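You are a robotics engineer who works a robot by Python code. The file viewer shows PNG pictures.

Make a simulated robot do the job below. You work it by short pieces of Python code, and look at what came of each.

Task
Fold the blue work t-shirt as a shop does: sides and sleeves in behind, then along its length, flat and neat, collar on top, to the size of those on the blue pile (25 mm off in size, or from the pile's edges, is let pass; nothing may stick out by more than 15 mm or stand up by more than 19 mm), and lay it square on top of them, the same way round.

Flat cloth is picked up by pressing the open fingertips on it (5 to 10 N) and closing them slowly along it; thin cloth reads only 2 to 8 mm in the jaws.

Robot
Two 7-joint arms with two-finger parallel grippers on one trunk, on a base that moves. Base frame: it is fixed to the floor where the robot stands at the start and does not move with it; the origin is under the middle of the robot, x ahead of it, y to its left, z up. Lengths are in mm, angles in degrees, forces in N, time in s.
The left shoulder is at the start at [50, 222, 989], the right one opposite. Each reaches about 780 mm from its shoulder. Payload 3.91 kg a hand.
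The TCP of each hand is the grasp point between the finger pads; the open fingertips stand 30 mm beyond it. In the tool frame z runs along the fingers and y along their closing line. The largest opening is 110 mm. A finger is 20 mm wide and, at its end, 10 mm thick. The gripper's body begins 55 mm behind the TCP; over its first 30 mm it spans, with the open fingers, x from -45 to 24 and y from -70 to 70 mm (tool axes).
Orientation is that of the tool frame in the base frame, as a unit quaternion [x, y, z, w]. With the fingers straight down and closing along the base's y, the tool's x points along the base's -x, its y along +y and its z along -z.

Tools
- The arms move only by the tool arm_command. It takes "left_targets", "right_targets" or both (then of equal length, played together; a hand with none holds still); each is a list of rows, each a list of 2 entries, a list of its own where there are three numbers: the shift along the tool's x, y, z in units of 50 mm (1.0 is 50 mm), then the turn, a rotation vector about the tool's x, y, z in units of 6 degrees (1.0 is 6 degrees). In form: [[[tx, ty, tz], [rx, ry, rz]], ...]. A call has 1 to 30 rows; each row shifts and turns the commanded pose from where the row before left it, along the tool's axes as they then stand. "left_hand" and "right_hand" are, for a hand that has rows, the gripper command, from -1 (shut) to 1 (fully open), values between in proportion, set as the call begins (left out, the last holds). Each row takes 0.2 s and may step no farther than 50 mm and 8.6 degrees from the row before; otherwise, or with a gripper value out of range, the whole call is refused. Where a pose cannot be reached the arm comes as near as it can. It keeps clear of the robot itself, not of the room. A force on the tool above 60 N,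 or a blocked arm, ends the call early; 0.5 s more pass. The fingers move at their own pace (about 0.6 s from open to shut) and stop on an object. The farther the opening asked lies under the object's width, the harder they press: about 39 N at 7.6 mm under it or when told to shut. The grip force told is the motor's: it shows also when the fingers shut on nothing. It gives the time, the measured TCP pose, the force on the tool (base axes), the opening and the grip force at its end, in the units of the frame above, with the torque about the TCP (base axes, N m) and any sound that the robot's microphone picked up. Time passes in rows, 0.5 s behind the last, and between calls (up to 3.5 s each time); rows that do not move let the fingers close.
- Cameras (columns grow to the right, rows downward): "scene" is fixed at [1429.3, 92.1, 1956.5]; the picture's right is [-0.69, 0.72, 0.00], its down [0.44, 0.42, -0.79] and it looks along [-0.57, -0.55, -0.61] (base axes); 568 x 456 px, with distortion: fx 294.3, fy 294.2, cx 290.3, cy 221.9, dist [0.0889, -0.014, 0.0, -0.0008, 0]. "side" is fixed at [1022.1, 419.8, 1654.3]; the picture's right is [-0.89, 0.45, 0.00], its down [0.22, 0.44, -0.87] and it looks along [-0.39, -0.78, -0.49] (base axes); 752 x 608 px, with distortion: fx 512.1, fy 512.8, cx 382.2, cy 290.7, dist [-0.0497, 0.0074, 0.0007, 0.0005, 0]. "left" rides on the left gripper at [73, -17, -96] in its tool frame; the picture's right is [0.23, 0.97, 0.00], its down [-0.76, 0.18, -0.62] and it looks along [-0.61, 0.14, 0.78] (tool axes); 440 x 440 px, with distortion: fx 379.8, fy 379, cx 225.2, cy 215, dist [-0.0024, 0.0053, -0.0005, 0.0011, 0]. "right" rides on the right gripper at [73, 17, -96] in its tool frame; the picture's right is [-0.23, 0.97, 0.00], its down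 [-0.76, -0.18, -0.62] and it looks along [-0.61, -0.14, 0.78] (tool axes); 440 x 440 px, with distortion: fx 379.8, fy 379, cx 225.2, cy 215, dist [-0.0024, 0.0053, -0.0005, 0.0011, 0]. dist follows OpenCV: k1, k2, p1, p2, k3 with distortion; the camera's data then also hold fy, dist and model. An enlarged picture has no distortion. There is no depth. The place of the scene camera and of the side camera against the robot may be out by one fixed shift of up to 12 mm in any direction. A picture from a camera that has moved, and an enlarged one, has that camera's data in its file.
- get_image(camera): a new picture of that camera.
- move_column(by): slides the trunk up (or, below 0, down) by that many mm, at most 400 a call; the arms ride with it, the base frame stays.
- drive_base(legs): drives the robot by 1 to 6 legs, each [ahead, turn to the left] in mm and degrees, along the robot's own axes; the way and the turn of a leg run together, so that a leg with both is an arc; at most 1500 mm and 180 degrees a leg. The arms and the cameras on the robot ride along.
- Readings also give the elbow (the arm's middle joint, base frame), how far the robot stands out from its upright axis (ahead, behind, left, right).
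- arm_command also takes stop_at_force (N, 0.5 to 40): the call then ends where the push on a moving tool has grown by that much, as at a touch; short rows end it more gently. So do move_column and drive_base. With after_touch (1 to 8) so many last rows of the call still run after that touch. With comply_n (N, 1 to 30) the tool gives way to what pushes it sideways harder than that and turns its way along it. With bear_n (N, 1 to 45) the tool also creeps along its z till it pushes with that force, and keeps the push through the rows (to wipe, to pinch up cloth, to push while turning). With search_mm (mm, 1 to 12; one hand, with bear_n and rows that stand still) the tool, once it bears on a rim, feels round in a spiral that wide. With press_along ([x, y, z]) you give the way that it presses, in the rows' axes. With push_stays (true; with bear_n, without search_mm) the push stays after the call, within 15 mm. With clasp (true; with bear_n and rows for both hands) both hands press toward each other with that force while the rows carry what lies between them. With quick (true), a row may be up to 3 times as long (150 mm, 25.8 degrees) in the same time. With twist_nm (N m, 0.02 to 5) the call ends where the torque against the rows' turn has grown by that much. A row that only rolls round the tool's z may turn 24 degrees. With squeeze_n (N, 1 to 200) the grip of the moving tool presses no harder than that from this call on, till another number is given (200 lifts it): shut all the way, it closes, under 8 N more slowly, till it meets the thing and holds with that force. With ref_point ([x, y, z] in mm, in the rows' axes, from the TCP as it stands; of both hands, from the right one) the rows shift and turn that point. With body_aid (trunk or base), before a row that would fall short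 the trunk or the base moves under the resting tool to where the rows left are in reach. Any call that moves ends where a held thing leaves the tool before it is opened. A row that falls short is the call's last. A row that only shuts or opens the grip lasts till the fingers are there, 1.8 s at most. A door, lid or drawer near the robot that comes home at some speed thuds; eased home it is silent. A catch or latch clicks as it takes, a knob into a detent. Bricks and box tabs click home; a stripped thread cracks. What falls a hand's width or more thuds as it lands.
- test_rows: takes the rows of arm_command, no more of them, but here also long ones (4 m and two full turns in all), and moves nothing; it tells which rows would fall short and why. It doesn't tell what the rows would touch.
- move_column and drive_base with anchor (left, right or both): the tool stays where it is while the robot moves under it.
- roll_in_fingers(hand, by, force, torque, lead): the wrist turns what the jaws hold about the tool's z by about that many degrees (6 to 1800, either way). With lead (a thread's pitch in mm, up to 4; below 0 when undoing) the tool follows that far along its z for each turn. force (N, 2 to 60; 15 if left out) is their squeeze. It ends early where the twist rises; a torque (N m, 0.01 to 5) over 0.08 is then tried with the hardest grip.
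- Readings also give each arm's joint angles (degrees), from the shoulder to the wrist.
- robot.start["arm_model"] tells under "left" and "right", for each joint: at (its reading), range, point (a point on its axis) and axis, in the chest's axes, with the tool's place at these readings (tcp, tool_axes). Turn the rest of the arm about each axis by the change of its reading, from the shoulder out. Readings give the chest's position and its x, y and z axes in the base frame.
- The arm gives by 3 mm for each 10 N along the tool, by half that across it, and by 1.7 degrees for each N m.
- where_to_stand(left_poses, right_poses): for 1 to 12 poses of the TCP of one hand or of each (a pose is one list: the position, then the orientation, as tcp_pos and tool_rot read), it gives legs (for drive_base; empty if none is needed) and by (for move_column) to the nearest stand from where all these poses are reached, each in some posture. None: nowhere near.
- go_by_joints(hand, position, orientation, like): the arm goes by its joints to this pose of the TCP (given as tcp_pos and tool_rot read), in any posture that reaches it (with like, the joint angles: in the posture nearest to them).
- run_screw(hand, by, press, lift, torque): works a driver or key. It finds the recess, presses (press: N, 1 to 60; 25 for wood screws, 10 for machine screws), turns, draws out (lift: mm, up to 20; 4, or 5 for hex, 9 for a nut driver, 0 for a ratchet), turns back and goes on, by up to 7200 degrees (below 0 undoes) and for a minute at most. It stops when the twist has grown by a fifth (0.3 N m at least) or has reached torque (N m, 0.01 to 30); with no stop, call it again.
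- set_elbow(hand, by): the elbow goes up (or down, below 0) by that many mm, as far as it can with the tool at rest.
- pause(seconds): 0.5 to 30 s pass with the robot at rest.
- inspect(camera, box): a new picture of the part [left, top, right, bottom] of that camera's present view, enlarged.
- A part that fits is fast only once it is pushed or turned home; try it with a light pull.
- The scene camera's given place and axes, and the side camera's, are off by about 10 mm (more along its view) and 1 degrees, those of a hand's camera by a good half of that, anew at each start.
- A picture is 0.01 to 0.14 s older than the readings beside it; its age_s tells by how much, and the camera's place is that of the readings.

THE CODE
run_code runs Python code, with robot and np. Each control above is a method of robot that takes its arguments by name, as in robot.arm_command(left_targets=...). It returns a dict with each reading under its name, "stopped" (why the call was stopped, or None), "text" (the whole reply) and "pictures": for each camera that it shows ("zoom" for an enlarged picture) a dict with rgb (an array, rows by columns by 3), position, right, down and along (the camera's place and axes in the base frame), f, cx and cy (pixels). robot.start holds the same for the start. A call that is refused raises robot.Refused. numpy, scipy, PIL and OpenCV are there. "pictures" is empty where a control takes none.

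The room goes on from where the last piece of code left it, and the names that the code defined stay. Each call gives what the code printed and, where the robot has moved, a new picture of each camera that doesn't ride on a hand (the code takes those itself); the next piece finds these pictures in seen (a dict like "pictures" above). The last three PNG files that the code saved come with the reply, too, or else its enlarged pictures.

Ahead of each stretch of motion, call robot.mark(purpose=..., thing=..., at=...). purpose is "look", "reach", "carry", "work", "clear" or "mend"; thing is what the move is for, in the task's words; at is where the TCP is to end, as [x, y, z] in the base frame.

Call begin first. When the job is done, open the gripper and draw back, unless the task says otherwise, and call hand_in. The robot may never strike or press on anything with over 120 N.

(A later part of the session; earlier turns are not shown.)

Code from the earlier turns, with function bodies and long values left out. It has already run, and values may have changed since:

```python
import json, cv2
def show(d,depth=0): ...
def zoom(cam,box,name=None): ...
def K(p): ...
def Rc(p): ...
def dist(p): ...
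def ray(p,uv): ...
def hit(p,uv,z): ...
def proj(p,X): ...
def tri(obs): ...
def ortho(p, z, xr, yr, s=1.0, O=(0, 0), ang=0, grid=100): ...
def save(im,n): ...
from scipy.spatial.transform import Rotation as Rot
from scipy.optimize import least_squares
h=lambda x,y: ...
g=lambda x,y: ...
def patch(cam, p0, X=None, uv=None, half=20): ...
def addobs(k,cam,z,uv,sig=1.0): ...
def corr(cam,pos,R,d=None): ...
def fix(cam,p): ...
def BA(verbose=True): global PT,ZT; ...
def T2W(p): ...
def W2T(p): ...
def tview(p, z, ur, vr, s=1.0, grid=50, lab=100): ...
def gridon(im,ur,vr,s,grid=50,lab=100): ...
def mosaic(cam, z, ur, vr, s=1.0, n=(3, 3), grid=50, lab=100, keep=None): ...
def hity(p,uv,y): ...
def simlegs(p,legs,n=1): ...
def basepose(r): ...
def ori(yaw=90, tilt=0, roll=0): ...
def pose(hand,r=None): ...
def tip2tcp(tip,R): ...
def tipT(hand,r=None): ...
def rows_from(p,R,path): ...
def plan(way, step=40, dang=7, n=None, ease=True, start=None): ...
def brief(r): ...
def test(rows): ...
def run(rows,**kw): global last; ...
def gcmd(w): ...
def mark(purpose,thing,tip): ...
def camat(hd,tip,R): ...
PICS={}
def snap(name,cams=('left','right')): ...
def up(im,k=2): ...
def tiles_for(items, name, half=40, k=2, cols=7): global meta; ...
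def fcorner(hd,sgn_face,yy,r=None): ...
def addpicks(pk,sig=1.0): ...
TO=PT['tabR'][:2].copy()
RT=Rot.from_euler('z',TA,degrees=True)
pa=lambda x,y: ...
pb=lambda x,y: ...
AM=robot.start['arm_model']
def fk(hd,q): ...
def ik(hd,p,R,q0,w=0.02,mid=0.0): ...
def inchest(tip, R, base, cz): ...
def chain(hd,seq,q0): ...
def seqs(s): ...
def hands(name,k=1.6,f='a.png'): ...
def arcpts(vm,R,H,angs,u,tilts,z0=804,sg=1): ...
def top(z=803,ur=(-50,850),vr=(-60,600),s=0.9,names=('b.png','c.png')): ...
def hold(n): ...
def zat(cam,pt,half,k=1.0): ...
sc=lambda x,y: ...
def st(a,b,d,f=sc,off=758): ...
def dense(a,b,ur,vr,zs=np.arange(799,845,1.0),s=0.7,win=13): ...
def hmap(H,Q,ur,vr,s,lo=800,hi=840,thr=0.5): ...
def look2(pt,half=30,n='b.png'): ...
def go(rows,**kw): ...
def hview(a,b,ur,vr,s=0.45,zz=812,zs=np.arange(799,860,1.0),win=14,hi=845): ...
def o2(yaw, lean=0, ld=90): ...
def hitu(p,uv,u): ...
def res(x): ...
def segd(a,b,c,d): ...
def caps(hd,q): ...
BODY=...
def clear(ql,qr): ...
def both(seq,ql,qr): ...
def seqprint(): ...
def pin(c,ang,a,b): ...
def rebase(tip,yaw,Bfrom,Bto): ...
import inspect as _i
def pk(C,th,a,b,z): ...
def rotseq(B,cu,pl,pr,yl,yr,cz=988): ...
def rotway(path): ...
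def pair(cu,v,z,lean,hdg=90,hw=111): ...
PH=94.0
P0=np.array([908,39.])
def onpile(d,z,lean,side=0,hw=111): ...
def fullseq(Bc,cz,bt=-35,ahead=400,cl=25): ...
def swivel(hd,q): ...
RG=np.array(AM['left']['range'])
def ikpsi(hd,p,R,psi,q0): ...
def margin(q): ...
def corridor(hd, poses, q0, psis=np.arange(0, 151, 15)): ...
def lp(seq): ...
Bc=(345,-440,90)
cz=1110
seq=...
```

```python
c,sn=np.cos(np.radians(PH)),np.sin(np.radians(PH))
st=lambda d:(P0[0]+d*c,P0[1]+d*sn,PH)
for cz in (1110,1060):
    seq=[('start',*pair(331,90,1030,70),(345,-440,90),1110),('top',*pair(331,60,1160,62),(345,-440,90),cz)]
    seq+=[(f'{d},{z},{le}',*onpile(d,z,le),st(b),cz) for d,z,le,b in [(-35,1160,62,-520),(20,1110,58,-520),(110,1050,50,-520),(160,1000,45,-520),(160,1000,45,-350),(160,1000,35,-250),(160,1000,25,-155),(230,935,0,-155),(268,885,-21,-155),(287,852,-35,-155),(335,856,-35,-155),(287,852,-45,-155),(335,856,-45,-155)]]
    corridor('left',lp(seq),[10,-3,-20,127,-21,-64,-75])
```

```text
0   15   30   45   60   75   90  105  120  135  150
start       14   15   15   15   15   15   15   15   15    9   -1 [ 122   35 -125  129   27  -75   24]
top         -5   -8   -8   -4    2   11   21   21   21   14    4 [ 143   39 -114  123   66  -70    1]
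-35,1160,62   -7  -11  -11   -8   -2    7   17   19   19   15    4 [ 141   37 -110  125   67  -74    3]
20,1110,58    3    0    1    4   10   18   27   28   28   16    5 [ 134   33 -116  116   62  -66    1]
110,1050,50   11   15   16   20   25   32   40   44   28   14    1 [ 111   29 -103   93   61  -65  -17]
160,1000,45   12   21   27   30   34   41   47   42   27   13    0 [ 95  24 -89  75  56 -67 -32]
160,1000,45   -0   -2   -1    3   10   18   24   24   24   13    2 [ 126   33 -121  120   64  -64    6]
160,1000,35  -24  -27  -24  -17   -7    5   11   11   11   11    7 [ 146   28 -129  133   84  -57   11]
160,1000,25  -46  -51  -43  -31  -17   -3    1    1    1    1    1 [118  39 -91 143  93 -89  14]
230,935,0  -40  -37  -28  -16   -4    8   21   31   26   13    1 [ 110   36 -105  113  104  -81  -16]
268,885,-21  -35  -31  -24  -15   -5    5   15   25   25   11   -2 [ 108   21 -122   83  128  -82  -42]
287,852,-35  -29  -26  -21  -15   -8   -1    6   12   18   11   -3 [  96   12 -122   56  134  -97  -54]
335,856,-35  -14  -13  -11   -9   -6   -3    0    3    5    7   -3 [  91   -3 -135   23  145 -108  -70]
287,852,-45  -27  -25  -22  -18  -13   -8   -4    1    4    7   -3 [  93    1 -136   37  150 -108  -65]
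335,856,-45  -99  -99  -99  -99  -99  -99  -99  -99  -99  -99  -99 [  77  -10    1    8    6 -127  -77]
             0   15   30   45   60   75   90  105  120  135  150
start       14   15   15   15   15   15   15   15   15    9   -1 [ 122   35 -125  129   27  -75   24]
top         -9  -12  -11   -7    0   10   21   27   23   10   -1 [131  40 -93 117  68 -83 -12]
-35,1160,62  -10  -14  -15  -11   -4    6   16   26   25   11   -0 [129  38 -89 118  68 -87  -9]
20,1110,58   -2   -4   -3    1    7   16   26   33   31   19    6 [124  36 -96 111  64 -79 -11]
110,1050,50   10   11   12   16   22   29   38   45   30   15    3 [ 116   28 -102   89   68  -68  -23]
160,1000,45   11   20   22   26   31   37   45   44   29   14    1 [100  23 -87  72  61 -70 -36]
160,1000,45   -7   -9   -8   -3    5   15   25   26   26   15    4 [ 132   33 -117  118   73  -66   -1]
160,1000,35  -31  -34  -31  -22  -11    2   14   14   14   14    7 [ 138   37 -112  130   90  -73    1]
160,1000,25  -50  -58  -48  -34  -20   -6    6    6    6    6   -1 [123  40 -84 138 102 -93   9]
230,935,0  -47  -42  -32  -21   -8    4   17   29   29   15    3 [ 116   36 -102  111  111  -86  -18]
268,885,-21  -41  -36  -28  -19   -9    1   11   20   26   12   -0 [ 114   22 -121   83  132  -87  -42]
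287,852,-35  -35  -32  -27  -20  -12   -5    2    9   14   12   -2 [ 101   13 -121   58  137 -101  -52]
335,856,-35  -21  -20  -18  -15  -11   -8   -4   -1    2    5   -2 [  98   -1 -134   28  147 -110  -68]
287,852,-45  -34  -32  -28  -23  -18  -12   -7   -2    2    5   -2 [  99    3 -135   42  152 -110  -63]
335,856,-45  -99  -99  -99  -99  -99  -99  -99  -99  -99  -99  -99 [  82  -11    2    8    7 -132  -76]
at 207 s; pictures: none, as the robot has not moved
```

```python
tl,tr=tipT('left'),tipT('right')
rows=plan({'left':[(tl+[0,-16,0],pose('left')[1])],'right':[(tr+[0,-16,0],pose('right')[1])]},step=6)
mark('work','blue work t-shirt',tl+[0,-16,0])
go(rows,bear_n=10)
mark('clear','blue work t-shirt',tipT('left')+[0,0,122])
last=robot.move_column(by=122); brief(last)
snap('t5'); hands('t5')
print(simlegs(basepose(last),[[-50,-55],[-225,19.7]]))
top(z=812,ur=(100,600),vr=(-120,380),s=0.6)
```

```text
4 rows: every row is in reach
t 208.5 stopped None base [ 431.2 -177.9  125.3] chest z 988.6
left tip [331.3  19.4 807.6] z-axis [ 0.    0.01 -1.  ] y-axis [ 1. -0.  0.] F [-0.2  3.3 10.7] w 100.3 gf 0.2 q [108.6, 5.4, -93.5, 125.9, -75.9, 77.9, 83.3] elb [  53.  -33. 1083.]
right tip [331.4 204.6 808.2] z-axis [-0. -0. -1.] y-axis [ 0.95  0.31 -0.  ] F [0.9 1.7 9.1] w 99.8 gf 0.0 q [130.4, 33.3, -128.6, 118.9, -65.0, 64.2, 85.0] elb [ 591.  249. 1146.]
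["left joints allow a turn about the tool's z of: [250.0, -120.0]", "right joints allow a turn about the tool's z of: [100.0, -260.0]", 'stops so far: 2']
t 210.6 stopped None base [ 431.2 -177.9  125.3] chest z 1110.6
left tip [331.2  16.5 925.2] z-axis [ 0.   -0.01 -1.  ] y-axis [ 1. -0.  0.] F [ 0.9 -1.4  0. ] w 100.3 gf 0.0 q [108.1, 5.3, -94.0, 126.2, -76.2, 77.6, 83.4] elb [  52.  -33. 1202.]
right tip [332.8 203.5 925. ] z-axis [ 0.01 -0.   -1.  ] y-axis [0.95 0.31 0.01] F [ 0.2 -0.4 -0.3] w 99.8 gf 0.1 q [130.0, 33.0, -129.2, 119.1, -65.3, 63.7, 85.3] elb [ 589.  249. 1267.]
['stops so far: 2']
[(438, -226, np.float64(70.3)), (399, -446, np.float64(90.0))]
at 211 s; pictures: scene, side, a.png, b.png, c.png
```

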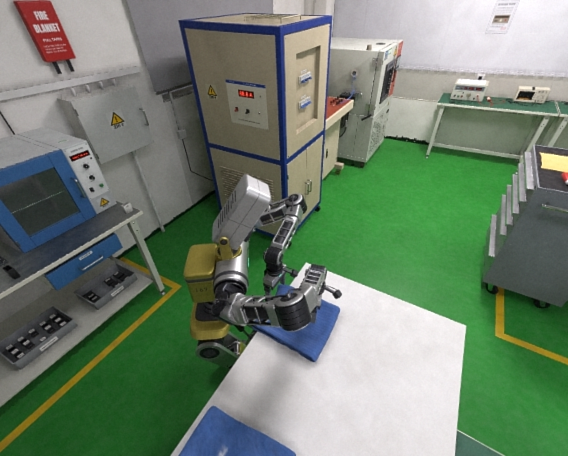

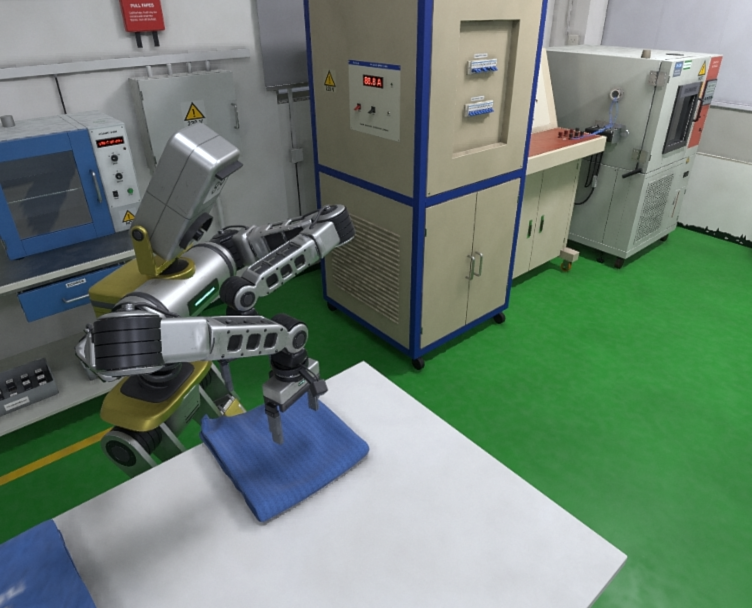

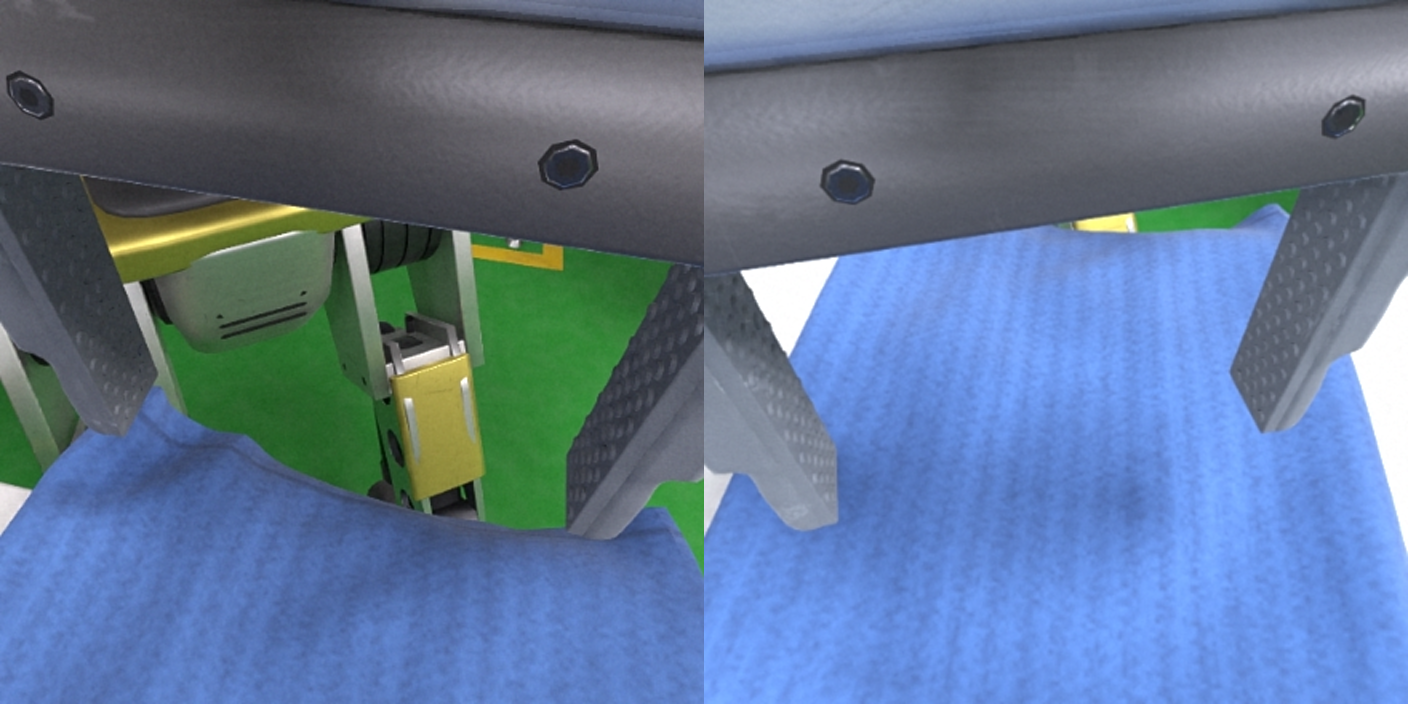

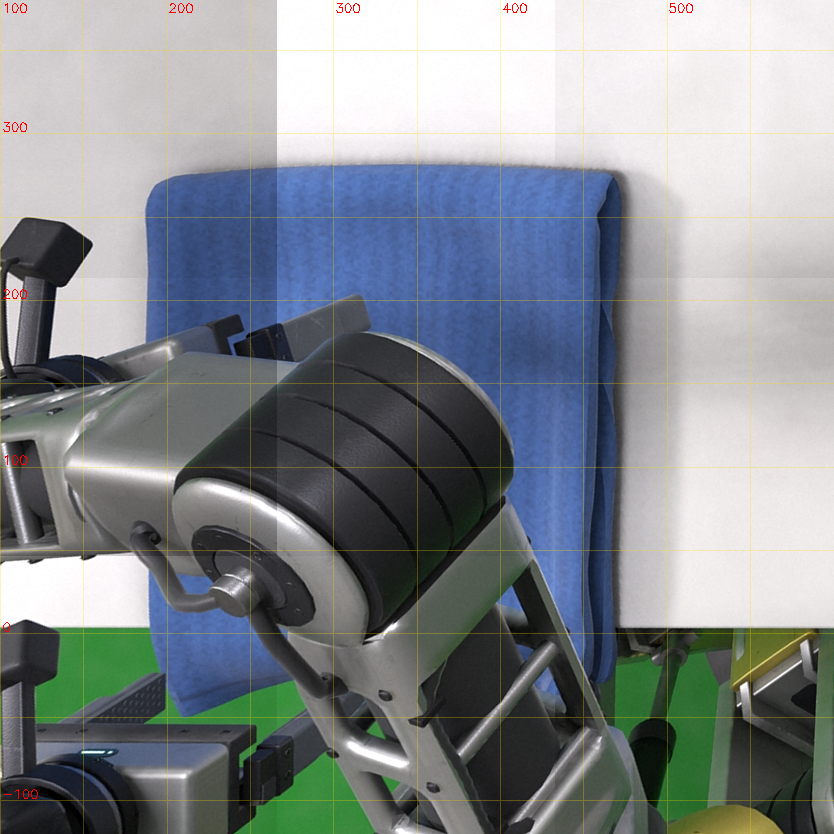

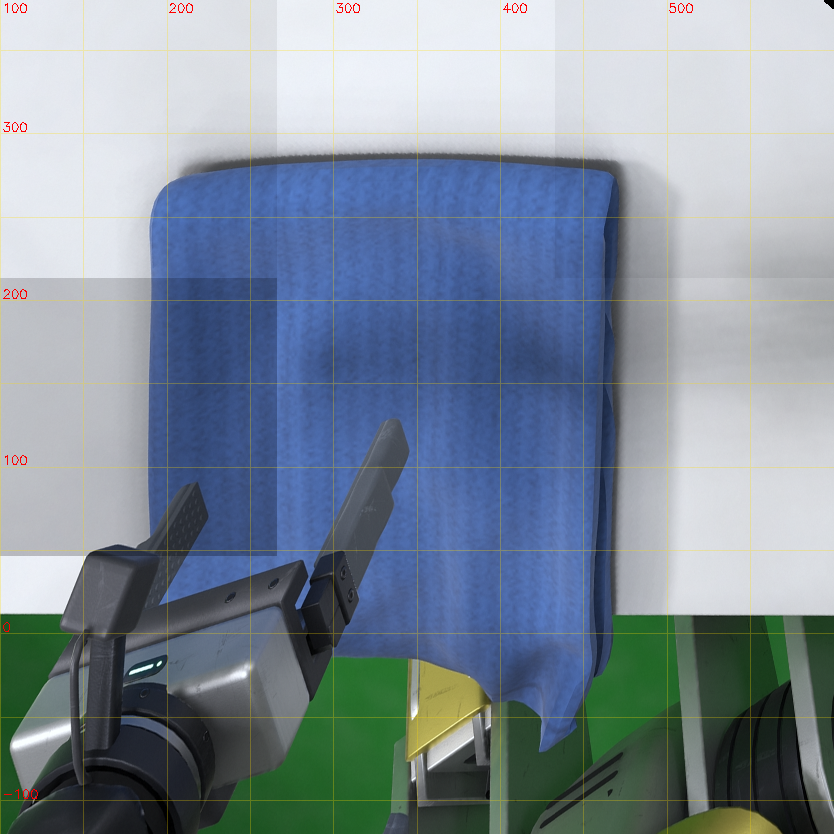

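```python
legs=[[-110,-65],[-180,29.7]]
print(simlegs(basepose(last),legs))
Bc=simlegs(basepose(last),legs)[-1]; cz=1110
seq=[(f'{v},{z},{le}',*pair(cu,v,z,le),Bc,cz) for cu,v,z,le in [(331,-70,805,90),(331,-4,805,90),(335,30,850,85),(345,70,900,80),(360,90,960,75),(375,90,1030,70),(388,90,1100,66),(390,70,1160,64)]]
corridor('left',lp(seq),[4,36,-64,114,-75,-66,8])
corridor('right',[(n,r,B,cz) for n,l,r,B,cz in seq],[4,36,-64,114,-75,-66,8])
```

```text
[(436, -282, np.float64(60.3)), (391, -454, np.float64(90.0))]
             0   15   30   45   60   75   90  105  120  135  150
-70,805,90   24   24   24   24   24   24   14    3   -6  -13  -21 [ -34   14  -20  120 -104  -25   16]
-4,805,90   29   31   31   31   31   31   27   17    5   -7  -17 [-19  18 -24 113 -85 -29   4]
30,850,85   24   24   24   24   24   24   24   22    7   -5  -14 [-15   4 -14 120 -38 -24 -53]
70,900,80   21   21   21   21   21   21   21   21   10   -2  -11 [ -3   1 -14 123 -21 -42 -72]
90,960,75   19   19   19   19   19   19   19   19   15    3   -7 [ 59  45 -76 125  -6 -78  -9]
90,1030,70   15   18   18   18   18   18   18   18   18    8   -2 [ 122   35 -126  126   27  -72   23]
90,1100,66    9   11   10   11   15   21   23   23   23   15    3 [ 131   34 -119  121   47  -68   11]
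70,1160,64    2   -2   -2    1    7   14   24   25   25   18    7 [ 139   35 -113  119   62  -69    2]
             0   15   30   45   60   75   90  105  120  135  150
-70,805,90   34   34   34   22   11    2   -6  -12  -13  -13  -20 [ 13  26 -81 110 -74 -81   3]
-4,805,90   31   39   40   37   26   17    9    3   -0   -8  -16 [ 11  21 -67 104 -72 -67   2]
30,850,85   27   33   33   33   31   23   16   11    8   -1   -9 [ 26  25 -73 111 -51 -75  -6]
70,900,80   21   29   29   29   29   28   24   21   15    5   -4 [ 44  28 -77 115 -29 -81  -9]
90,960,75   16   24   24   24   24   24   24   24   20    9    0 [  94   29 -114  120    7  -86   20]
90,1030,70   12   21   21   21   21   21   21   21   21   13    3 [ 119   29 -122  123   29  -76   24]
90,1100,66    8   11   10   11   15   21   23   23   23   16    4 [ 130   33 -118  121   47  -69   11]
70,1160,64    2   -2   -2    1    6   14   24   25   25   19    7 [ 138   35 -113  119   62  -70    2]
at 211 s; pictures: none, as the robot has not moved
```

```python
mark('reach','blue work t-shirt',(220,-30,805))
last=robot.drive_base(legs=legs); brief(last)
snap('t6'); hands('t6')
a,b=look2((331,-20,805),half=36,n='b.png')
```

```text
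t 215.4 stopped None base [ 394.1 -451.2   90.1] chest z 1110.6
left tip [ 418.6 -235.8  925.5] z-axis [-0.   -0.01 -1.  ] y-axis [ 0.82 -0.57  0.  ] F [-0.8 -0.8  2.4] w 100.3 gf 0.0 q [108.2, 5.4, -94.0, 126.2, -76.2, 77.7, 83.4] elb [ 161. -118. 1202.]
right tip [526.5 -82.9 925.2] z-axis [ 0.   -0.01 -1.  ] y-axis [ 0.96 -0.28  0.  ] F [-0.5 -0.4  0.1] w 99.8 gf 0.1 q [129.9, 33.0, -129.1, 119.0, -65.4, 63.8, 85.3] elb [ 764. -193. 1267.]
['stops so far: 2']
at 215 s; pictures: scene, side, a.png, b.png
```

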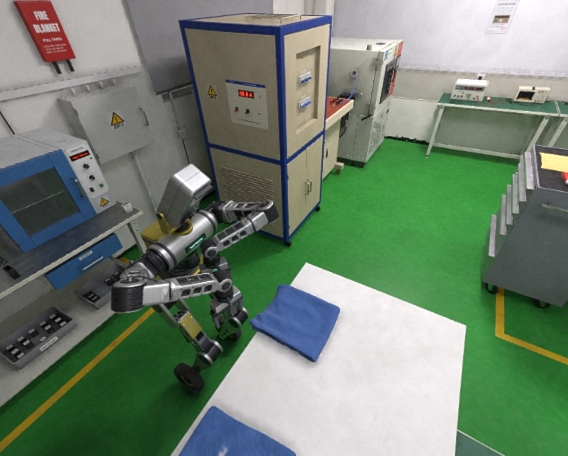

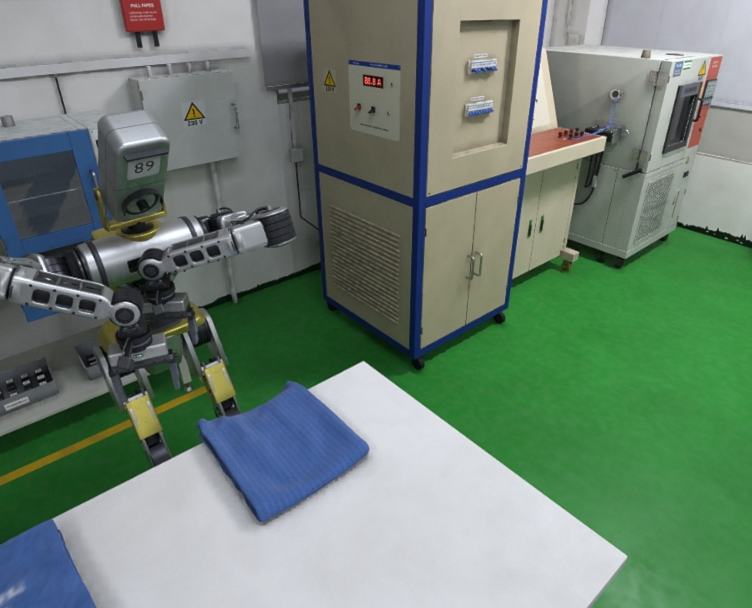

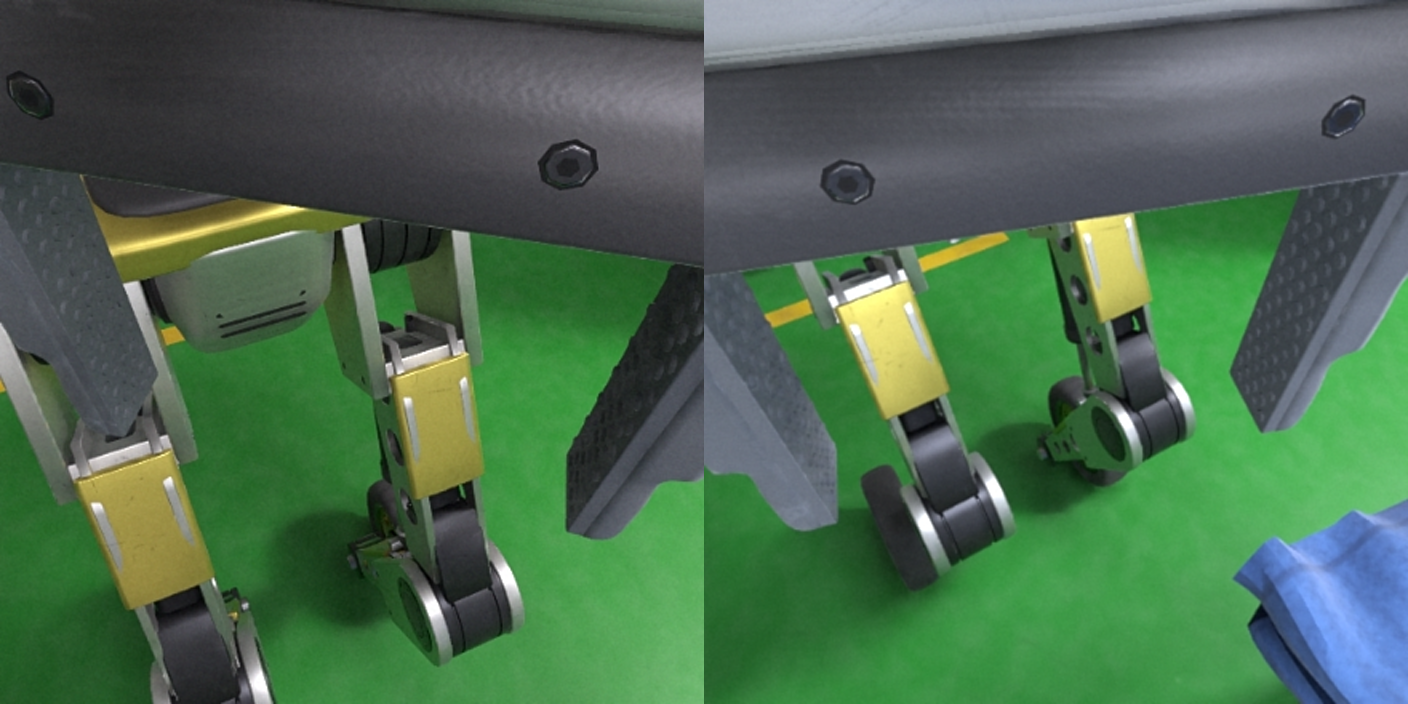

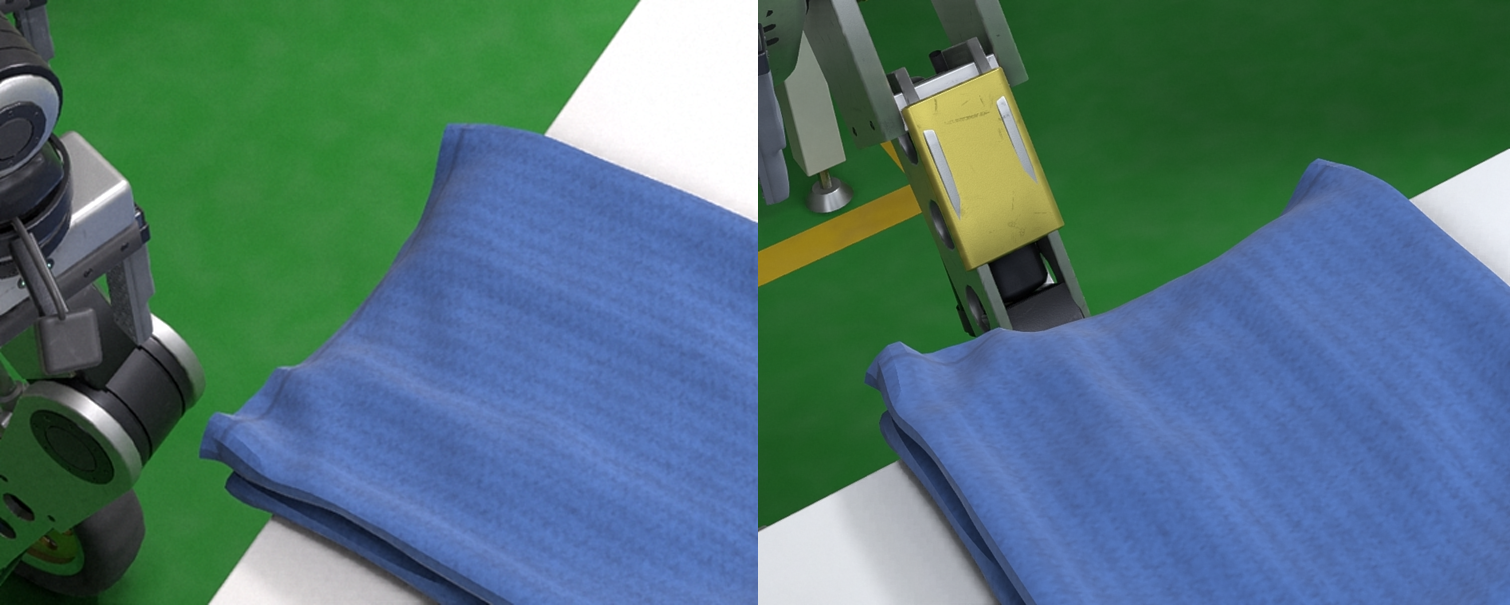

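```python
print(BODY)
Bc=basepose(last); cz=last['chest position'][2]
def chest2T(p,B,cz):
    return W2T(T2W([B[0],B[1],cz])+(RT*Rot.from_euler('z',B[2],degrees=True)).apply(p))
pre=pair(331,-100,815,88)
qcur={'left':np.array(last['left_joint angles']),'right':np.array(last['right_joint angles'])}
QT={}
for hd,(tip,R),ps in (('left',pre[0],60),('right',pre[1],45)):
    q,e=ikpsi(hd,*inchest(tip,R,Bc,cz),ps,[4,36,-64,114,-75,-66,8]); QT[hd]=q; print(hd,q.round(),e,margin(q))
    for f in np.linspace(0,1,9):
        qq=qcur[hd]*(1-f)+q*f; t,M,P,_=fk(hd,qq)
        other=qcur['right'] if hd=='left' else QT['left']
        print('  ',round(f,2),'tip',chest2T(t+30*M[:,2],Bc,cz).round(),'wrist',chest2T(P[5],Bc,cz).round(),clear(*((qq,other) if hd=='left' else (other,qq))))
```

```text
[(array([  50., -170.,    0.]), array([ 50., 170.,   0.]), 72), (array([ 20.,   0., 120.]), array([ 20.,   0., 260.]), 90), (array([ 36.,   0., -60.]), array([  36.,    0., -150.]), 48)]
left [ 15.  52. -89. 126. -73. -84.  15.] 2.602708241005683e-11 18.32267448943186
   0.0 tip [ 420. -237.  926.] wrist [ 420. -236. 1146.] (37, 45)
   0.12 tip [ 480. -280.  924.] wrist [ 402. -208. 1117.] (34, 37)
   0.25 tip [ 531. -290.  953.] wrist [ 382. -188. 1079.] (28, 46)
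   0.38 tip [ 558. -259.  987.] wrist [ 359. -178. 1033.] (18, 73)
   0.5 tip [ 553. -198. 1002.] wrist [ 334. -181.  984.] (33, 111)
   0.62 tip [ 510. -129.  984.] wrist [ 307. -197.  934.] (54, 142)
   0.75 tip [434. -78. 935.] wrist [ 279. -227.  888.] (103, 139)
   0.88 tip [333. -66. 871.] wrist [ 250. -269.  850.] (179, 140)
   1.0 tip [ 220. -100.  815.] wrist [ 220. -320.  823.] (262, 149)
right [  30.   25. -105.  116.  -64. -102.    6.] 2.7866390783542168e-12 12.634930410090021
   0.0 tip [529. -84. 925.] wrist [ 528.  -83. 1145.] (262, 149)
   0.12 tip [438. -98. 883.] wrist [ 516.  -83. 1088.] (202, 149)
   0.25 tip [ 357. -114.  870.] wrist [ 504.  -95. 1032.] (157, 149)
   0.38 tip [ 297. -120.  879.] wrist [ 492. -115.  981.] (125, 149)
   0.5 tip [ 267. -111.  896.] wrist [ 481. -145.  934.] (96, 149)
   0.62 tip [271. -90. 904.] wrist [ 471. -182.  894.] (80, 149)
   0.75 tip [306. -71. 893.] wrist [ 461. -224.  862.] (83, 132)
   0.88 tip [367. -69. 860.] wrist [ 451. -271.  838.] (101, 105)
   1.0 tip [ 442. -100.  815.] wrist [ 442. -320.  823.] (132, 81)
at 215 s; pictures: none, as the robot has not moved
```

```python
pre=pair(331,-100,835,85)
for hd,(tip,R),ps in (('left',pre[0],58),('right',pre[1],42)):
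    q,e=ikpsi(hd,*inchest(tip,R,Bc,cz),ps,QT[hd]); print(hd,q.round(),margin(q))
    mark('reach','blue work t-shirt',tip)
    last=robot.go_by_joints(hand=hd,position=[float(x) for x in tip2tcp(tip,R)],orientation=[float(x) for x in R.as_quat()],like=[float(x) for x in q]); brief(last)
snap('t7'); save(np.hstack([up(np.rot90(PICS[('t7','left')]['rgb'],k),1.6) for k in (1,)]+[up(np.rot90(PICS[('t7','right')]['rgb'],3),1.6)]),'a.png')
```

```text
left [ 13.  54. -85. 132. -69. -83.  10.] 11.700007129367009
t 219.6 stopped None base [ 394.  -451.7   90.1] chest z 1110.5
left tip [ 219.9 -100.5  835.1] z-axis [-0.    1.   -0.09] y-axis [-0.    0.09  1.  ] F [ 4.  -2.7  1.4] w 100.3 gf 0.0 q [9.3, 53.5, -80.7, 132.2, -69.6, -80.3, 9.1] elb [ -57. -369.  921.]
right tip [526.2 -83.7 925.3] z-axis [ 0.   -0.01 -1.  ] y-axis [ 0.96 -0.28  0.  ] F [-0.5 -0.6  0.4] w 99.8 gf 0.1 q [129.9, 33.0, -129.1, 119.0, -65.3, 63.8, 85.2] elb [ 764. -193. 1266.]
['stops so far: 2']
right [  29.   25. -101.  122.  -61. -101.   -0.] 13.706184069933343
Traceback (most recent call last):
  File "code86", line 5, in <module>
    last=robot.go_by_joints(hand=hd,position=[float(x) for x in tip2tcp(tip,R)],orientation=[float(x) for x in R.as_quat()],like=[float(x) for x in q]); brief(last)
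Refused: it found no way there; nothing moved
at 220 s; pictures: scene, side
```

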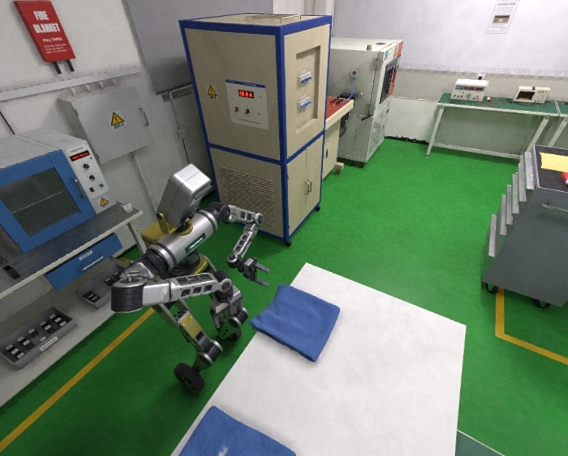

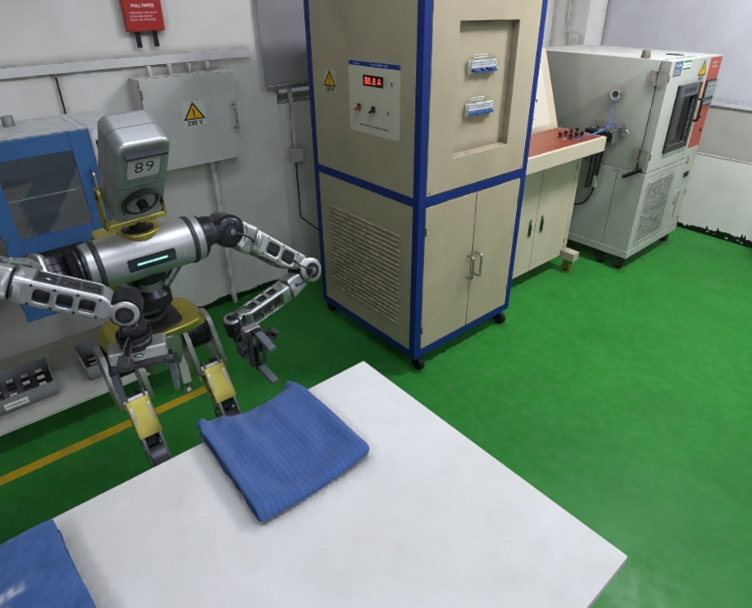

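```python
for v,z,le in ((-100,835,85),(-70,835,85),(-40,900,75)):
    tip,R=pair(331,v,z,le)[1]
    print(v,z,le); t=test({'right':rows_from(*pose('right'),[(tip2tcp(tip,R),R)])})
a,b=look2((394,-380,860),half=40,n='b.png')
snap('t7'); save(up(np.rot90(PICS[('t7','left')]['rgb'],1),2),'a.png')
```

```text
-100 835 85
1 rows: right hand would fall short: row 1 (row 1: joint 4 at its end (1 is at the shoulder); short by 92.0 mm and 66.0 degrees; the last pose is in reach with the trunk moved by -150.0 mm; with body_aid the robot looks for a place from which the rows are in reach)
-70 835 85
1 rows: right hand would fall short: row 1 (row 1: joint 4 at its end (1 is at the shoulder); short by 74.0 mm and 56.0 degrees; another posture of the arm reaches the last pose; with body_aid the robot looks for a place from which the rows are in reach)
-40 900 75
1 rows: right hand would fall short: row 1 (row 1: joint 4, 5, 7 at its end (1 is at the shoulder); short by 29.0 mm and 30.0 degrees; another posture of the arm reaches the last pose; with body_aid the robot looks for a place from which the rows are in reach)
at 220 s; pictures: scene, side, b.png, a.png
```

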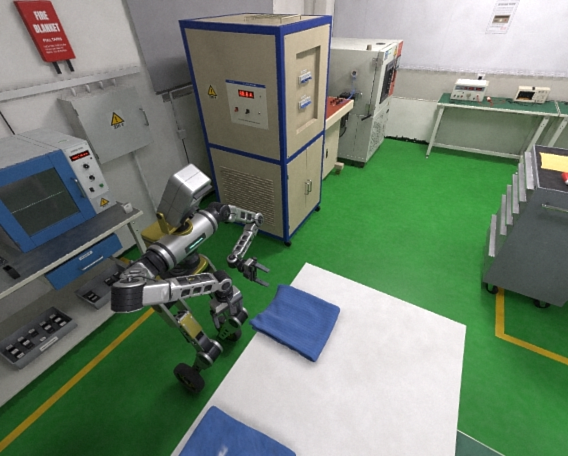

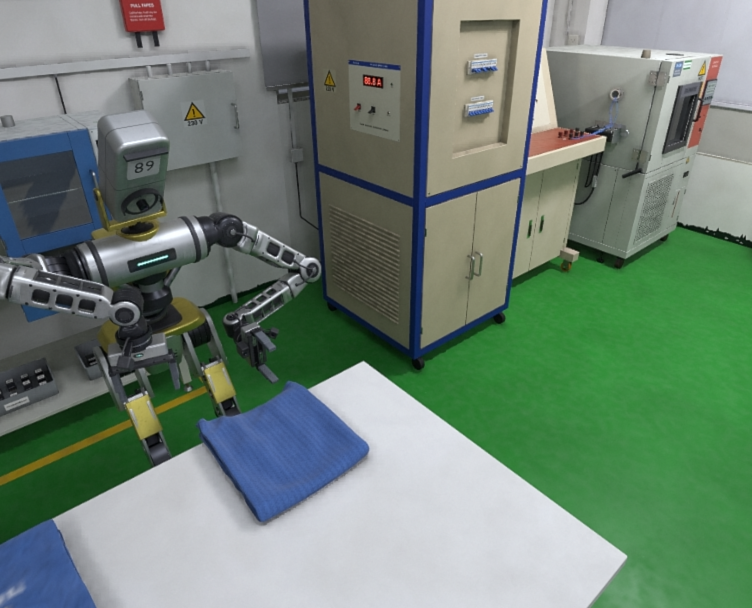

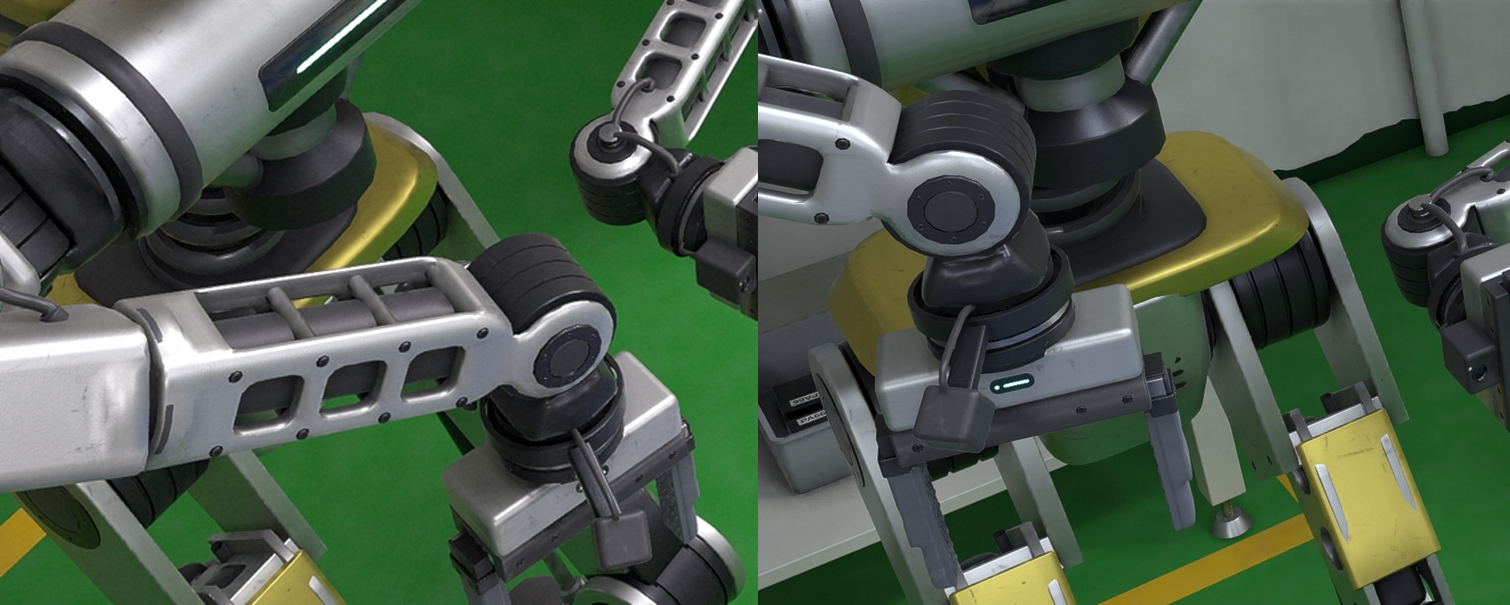

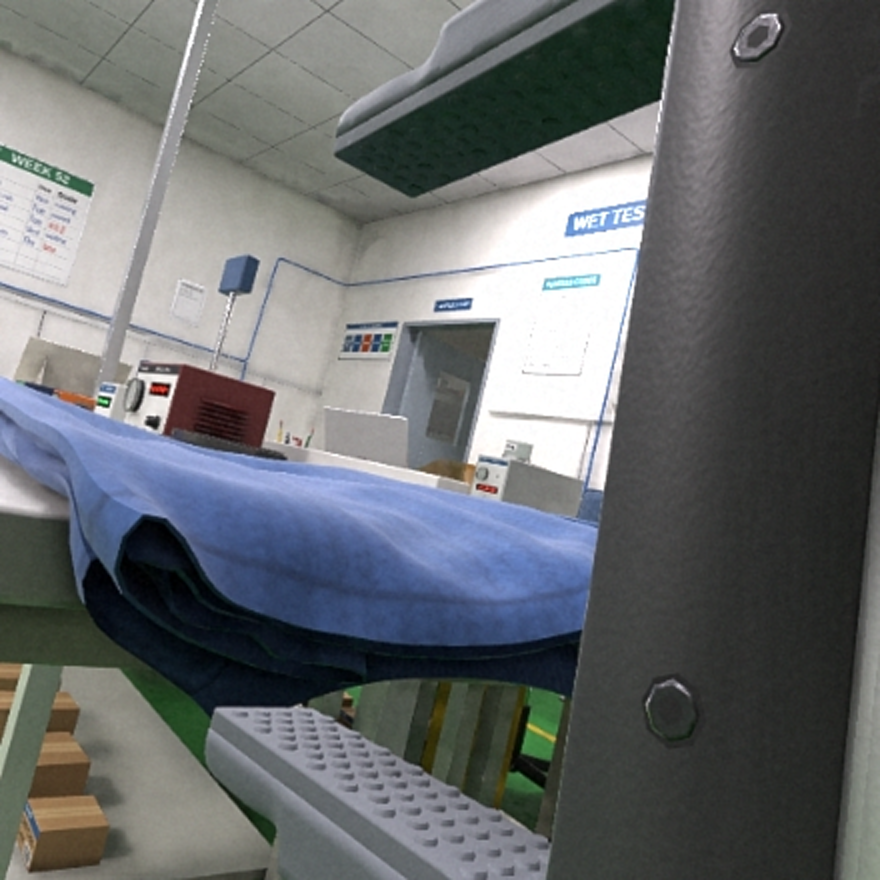

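```python
mark('reach','blue work t-shirt',(442,-105,815))
last=robot.drive_base(legs=[[-55,0]]); brief(last)
snap('t8',('left',))
Bc=basepose(last); cz=last['chest position'][2]
tip,R=pair(331,-115,825,85)[1]
q,e=ikpsi('right',*inchest(tip,R,Bc,cz),42,QT['right']); print(q.round(),margin(q))
q0=np.array(last['right_joint angles']); qL=np.array(last['left_joint angles'])
for f in np.linspace(0,1,9):
    qq=q0*(1-f)+q*f; t,M,P,_=fk('right',qq); print('  ',round(f,2),'tip',chest2T(t+30*M[:,2],Bc,cz).round(),clear(qL,qq))
last=robot.go_by_joints(hand='right',position=[float(x) for x in tip2tcp(tip,R)],orientation=[float(x) for x in R.as_quat()],like=[float(x) for x in q]); brief(last)
def side_hands(name,k=1.7,f='a.png'): save(np.hstack([up(np.rot90(PICS[(name,'left')]['rgb'],1),k),up(np.rot90(PICS[(name,'right')]['rgb'],3),k)]),f)
snap('t8'); side_hands('t8')
```

```text
t 220.8 stopped None base [ 391.8 -506.6   90.1] chest z 1110.5
left tip [ 220.4 -154.7  836.1] z-axis [-0.    1.   -0.09] y-axis [0.   0.09 1.  ] F [ 1.1 -2.6  1.8] w 100.3 gf 0.1 q [9.4, 53.5, -80.6, 132.5, -69.2, -80.3, 8.4] elb [ -56. -424.  921.]
right tip [ 526.5 -138.4  925.5] z-axis [ 0.   -0.01 -1.  ] y-axis [ 0.96 -0.28  0.  ] F [-0.2 -0.1  0.4] w 99.8 gf 0.0 q [129.9, 33.0, -129.1, 119.0, -65.3, 63.8, 85.2] elb [ 763. -247. 1266.]
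['stops so far: 2']
[ 24.  27. -90. 117. -60. -90.  -0.] 24.969011592902078
   0.0 tip [ 526. -140.  925.] (246, 131)
   0.12 tip [ 432. -158.  887.] (184, 131)
   0.25 tip [ 347. -178.  882.] (139, 131)
   0.38 tip [ 286. -184.  899.] (110, 131)
   0.5 tip [ 255. -171.  923.] (84, 131)
   0.62 tip [ 259. -141.  936.] (72, 131)
   0.75 tip [ 297. -108.  924.] (82, 131)
   0.88 tip [362. -94. 884.] (106, 114)
   1.0 tip [ 442. -115.  825.] (133, 93)
t 224.9 stopped None base [ 391.8 -506.9   90.1] chest z 1110.8
left tip [ 220.4 -154.9  835.8] z-axis [-0.    1.   -0.09] y-axis [0.   0.09 1.  ] F [ 1.1 -2.6 -1.8] w 100.3 gf 0.0 q [9.4, 53.4, -80.6, 132.4, -69.2, -80.3, 8.5] elb [ -56. -424.  921.]
right tip [ 442.3 -115.3  825.1] z-axis [ 0.    1.   -0.09] y-axis [-0.   -0.09 -1.  ] F [ 2.   0.1 -0.6] w 99.8 gf 0.0 q [21.5, 26.4, -87.0, 117.0, -62.1, -88.5, -1.7] elb [ 730. -352.  855.]
['stops so far: 2']
at 225 s; pictures: scene, side, a.png
```

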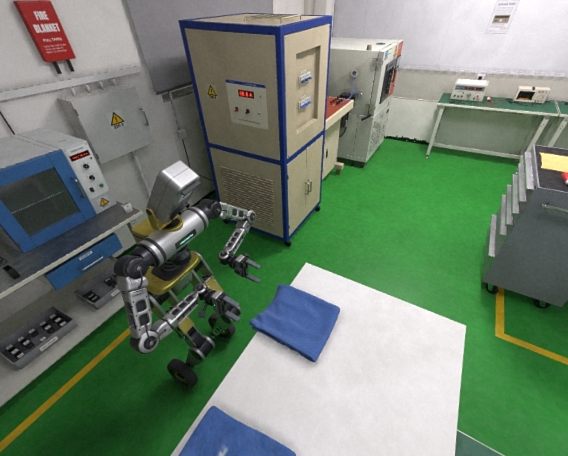

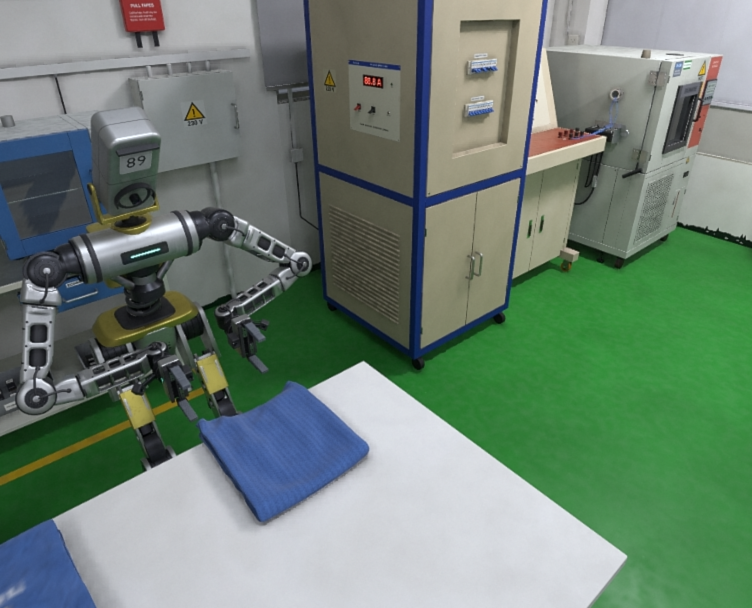

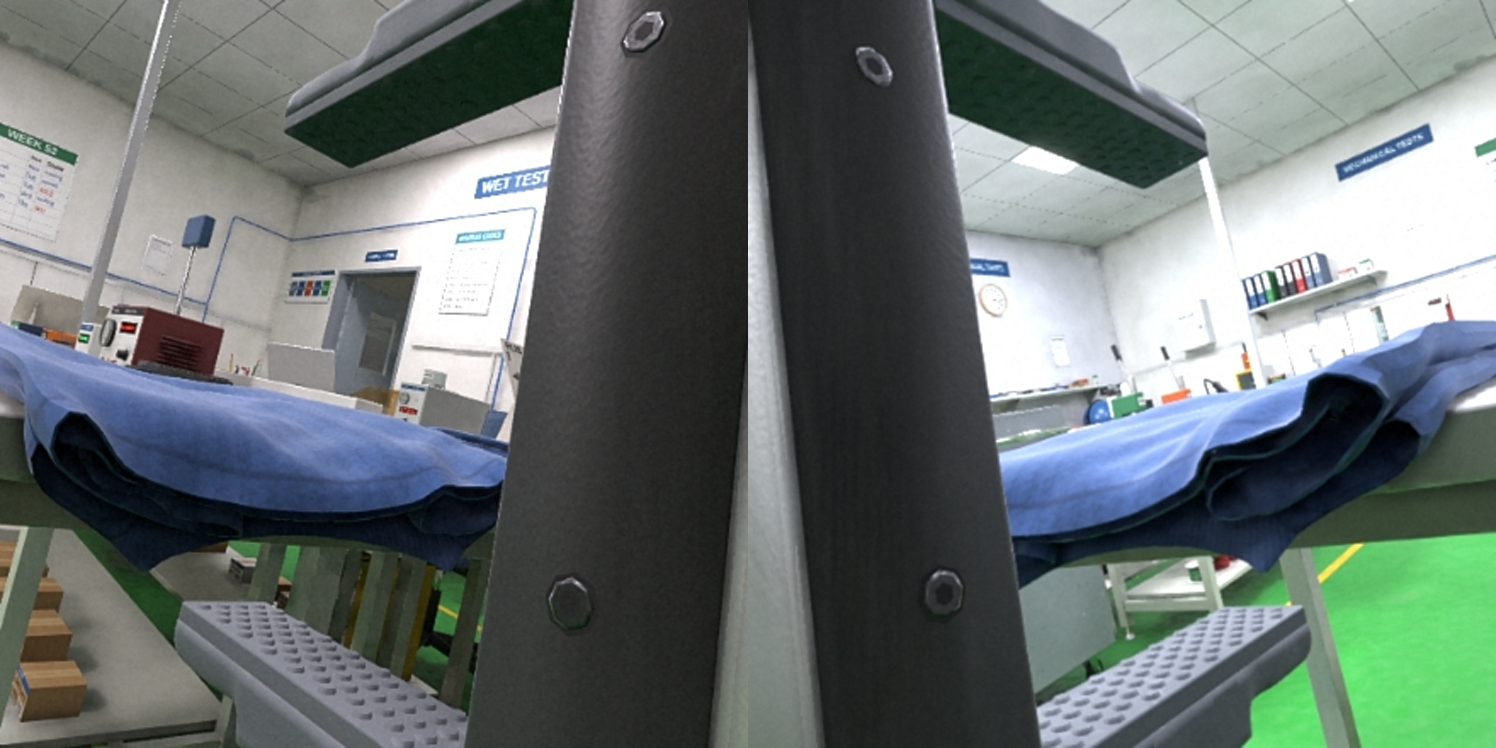

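```python
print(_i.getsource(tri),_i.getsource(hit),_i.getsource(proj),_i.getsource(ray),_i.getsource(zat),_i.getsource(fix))
def vview(p,v,ur,zr,s=0.25,grid=10,lab=20,gam=0.6):
    U,Zz=np.meshgrid(np.arange(ur[0],ur[1],s),np.arange(zr[1],zr[0],-s))
    P=np.stack([U.ravel(),np.full(U.size,v),Zz.ravel()],1)
    W=RT.apply(P)+np.array([TO[0],TO[1],0])
    uv=proj(p,W).reshape(*U.shape,2).astype(np.float32)
    im=cv2.remap(p['rgb'],uv[...,0],uv[...,1],cv2.INTER_CUBIC); im=(255*(im/255.)**gam).astype(np.uint8); o=im.copy()
    for u in range(int(np.ceil(ur[0]/grid)*grid),int(ur[1]),grid): cv2.line(o,(int((u-ur[0])/s),0),(int((u-ur[0])/s),o.shape[0]),(255,255,0),1)
    for z in range(int(np.ceil(zr[0]/grid)*grid),int(zr[1]),grid): cv2.line(o,(0,int((zr[1]-z)/s)),(o.shape[1],int((zr[1]-z)/s)),(255,255,0),1)
    im=cv2.addWeighted(im,.8,o,.2,0)
    for u in range(int(np.ceil(ur[0]/lab)*lab),int(ur[1]),lab): cv2.putText(im,str(u),(int((u-ur[0])/s)+2,12),0,.4,(255,0,0),1)
    for z in range(int(np.ceil(zr[0]/lab)*lab),int(zr[1]),lab): cv2.putText(im,str(z),(2,int((zr[1]-z)/s)-2),0,.4,(255,0,0),1)
    return im
print(T2W(np.array([100.,50,800])),RT.apply([100,50,800])+np.array([TO[0],TO[1],0]))
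pl,pr=fix('left',PICS[('t8','left')]),fix('right',PICS[('t8','right')])
print(W2T(pl['position']),W2T(pr['position']))
save(np.vstack([vview(pl,-25,(170,490),(720,850)),vview(pr,-25,(170,490),(720,850))]),'a.png')
```

```text
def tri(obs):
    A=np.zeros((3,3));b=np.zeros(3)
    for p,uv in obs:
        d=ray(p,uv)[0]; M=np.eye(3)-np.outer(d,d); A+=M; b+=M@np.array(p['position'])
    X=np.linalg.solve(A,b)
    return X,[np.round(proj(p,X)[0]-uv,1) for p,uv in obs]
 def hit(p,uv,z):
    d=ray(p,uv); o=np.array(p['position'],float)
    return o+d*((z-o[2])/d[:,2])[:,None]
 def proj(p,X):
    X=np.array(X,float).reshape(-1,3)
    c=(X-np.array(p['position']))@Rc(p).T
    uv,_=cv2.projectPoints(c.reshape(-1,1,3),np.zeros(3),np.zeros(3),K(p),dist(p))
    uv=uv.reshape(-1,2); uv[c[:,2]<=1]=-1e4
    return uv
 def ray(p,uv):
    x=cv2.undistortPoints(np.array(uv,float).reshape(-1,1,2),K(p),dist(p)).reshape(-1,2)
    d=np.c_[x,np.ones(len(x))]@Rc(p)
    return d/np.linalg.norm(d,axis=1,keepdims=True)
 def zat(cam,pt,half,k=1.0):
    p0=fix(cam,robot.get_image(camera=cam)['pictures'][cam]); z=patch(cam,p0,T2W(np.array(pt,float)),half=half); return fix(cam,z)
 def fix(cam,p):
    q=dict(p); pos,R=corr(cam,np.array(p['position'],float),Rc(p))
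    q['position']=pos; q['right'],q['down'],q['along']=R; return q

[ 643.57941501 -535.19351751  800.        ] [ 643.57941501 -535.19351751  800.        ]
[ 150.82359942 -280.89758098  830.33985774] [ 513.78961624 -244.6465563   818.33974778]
at 225 s; pictures: a.png
```

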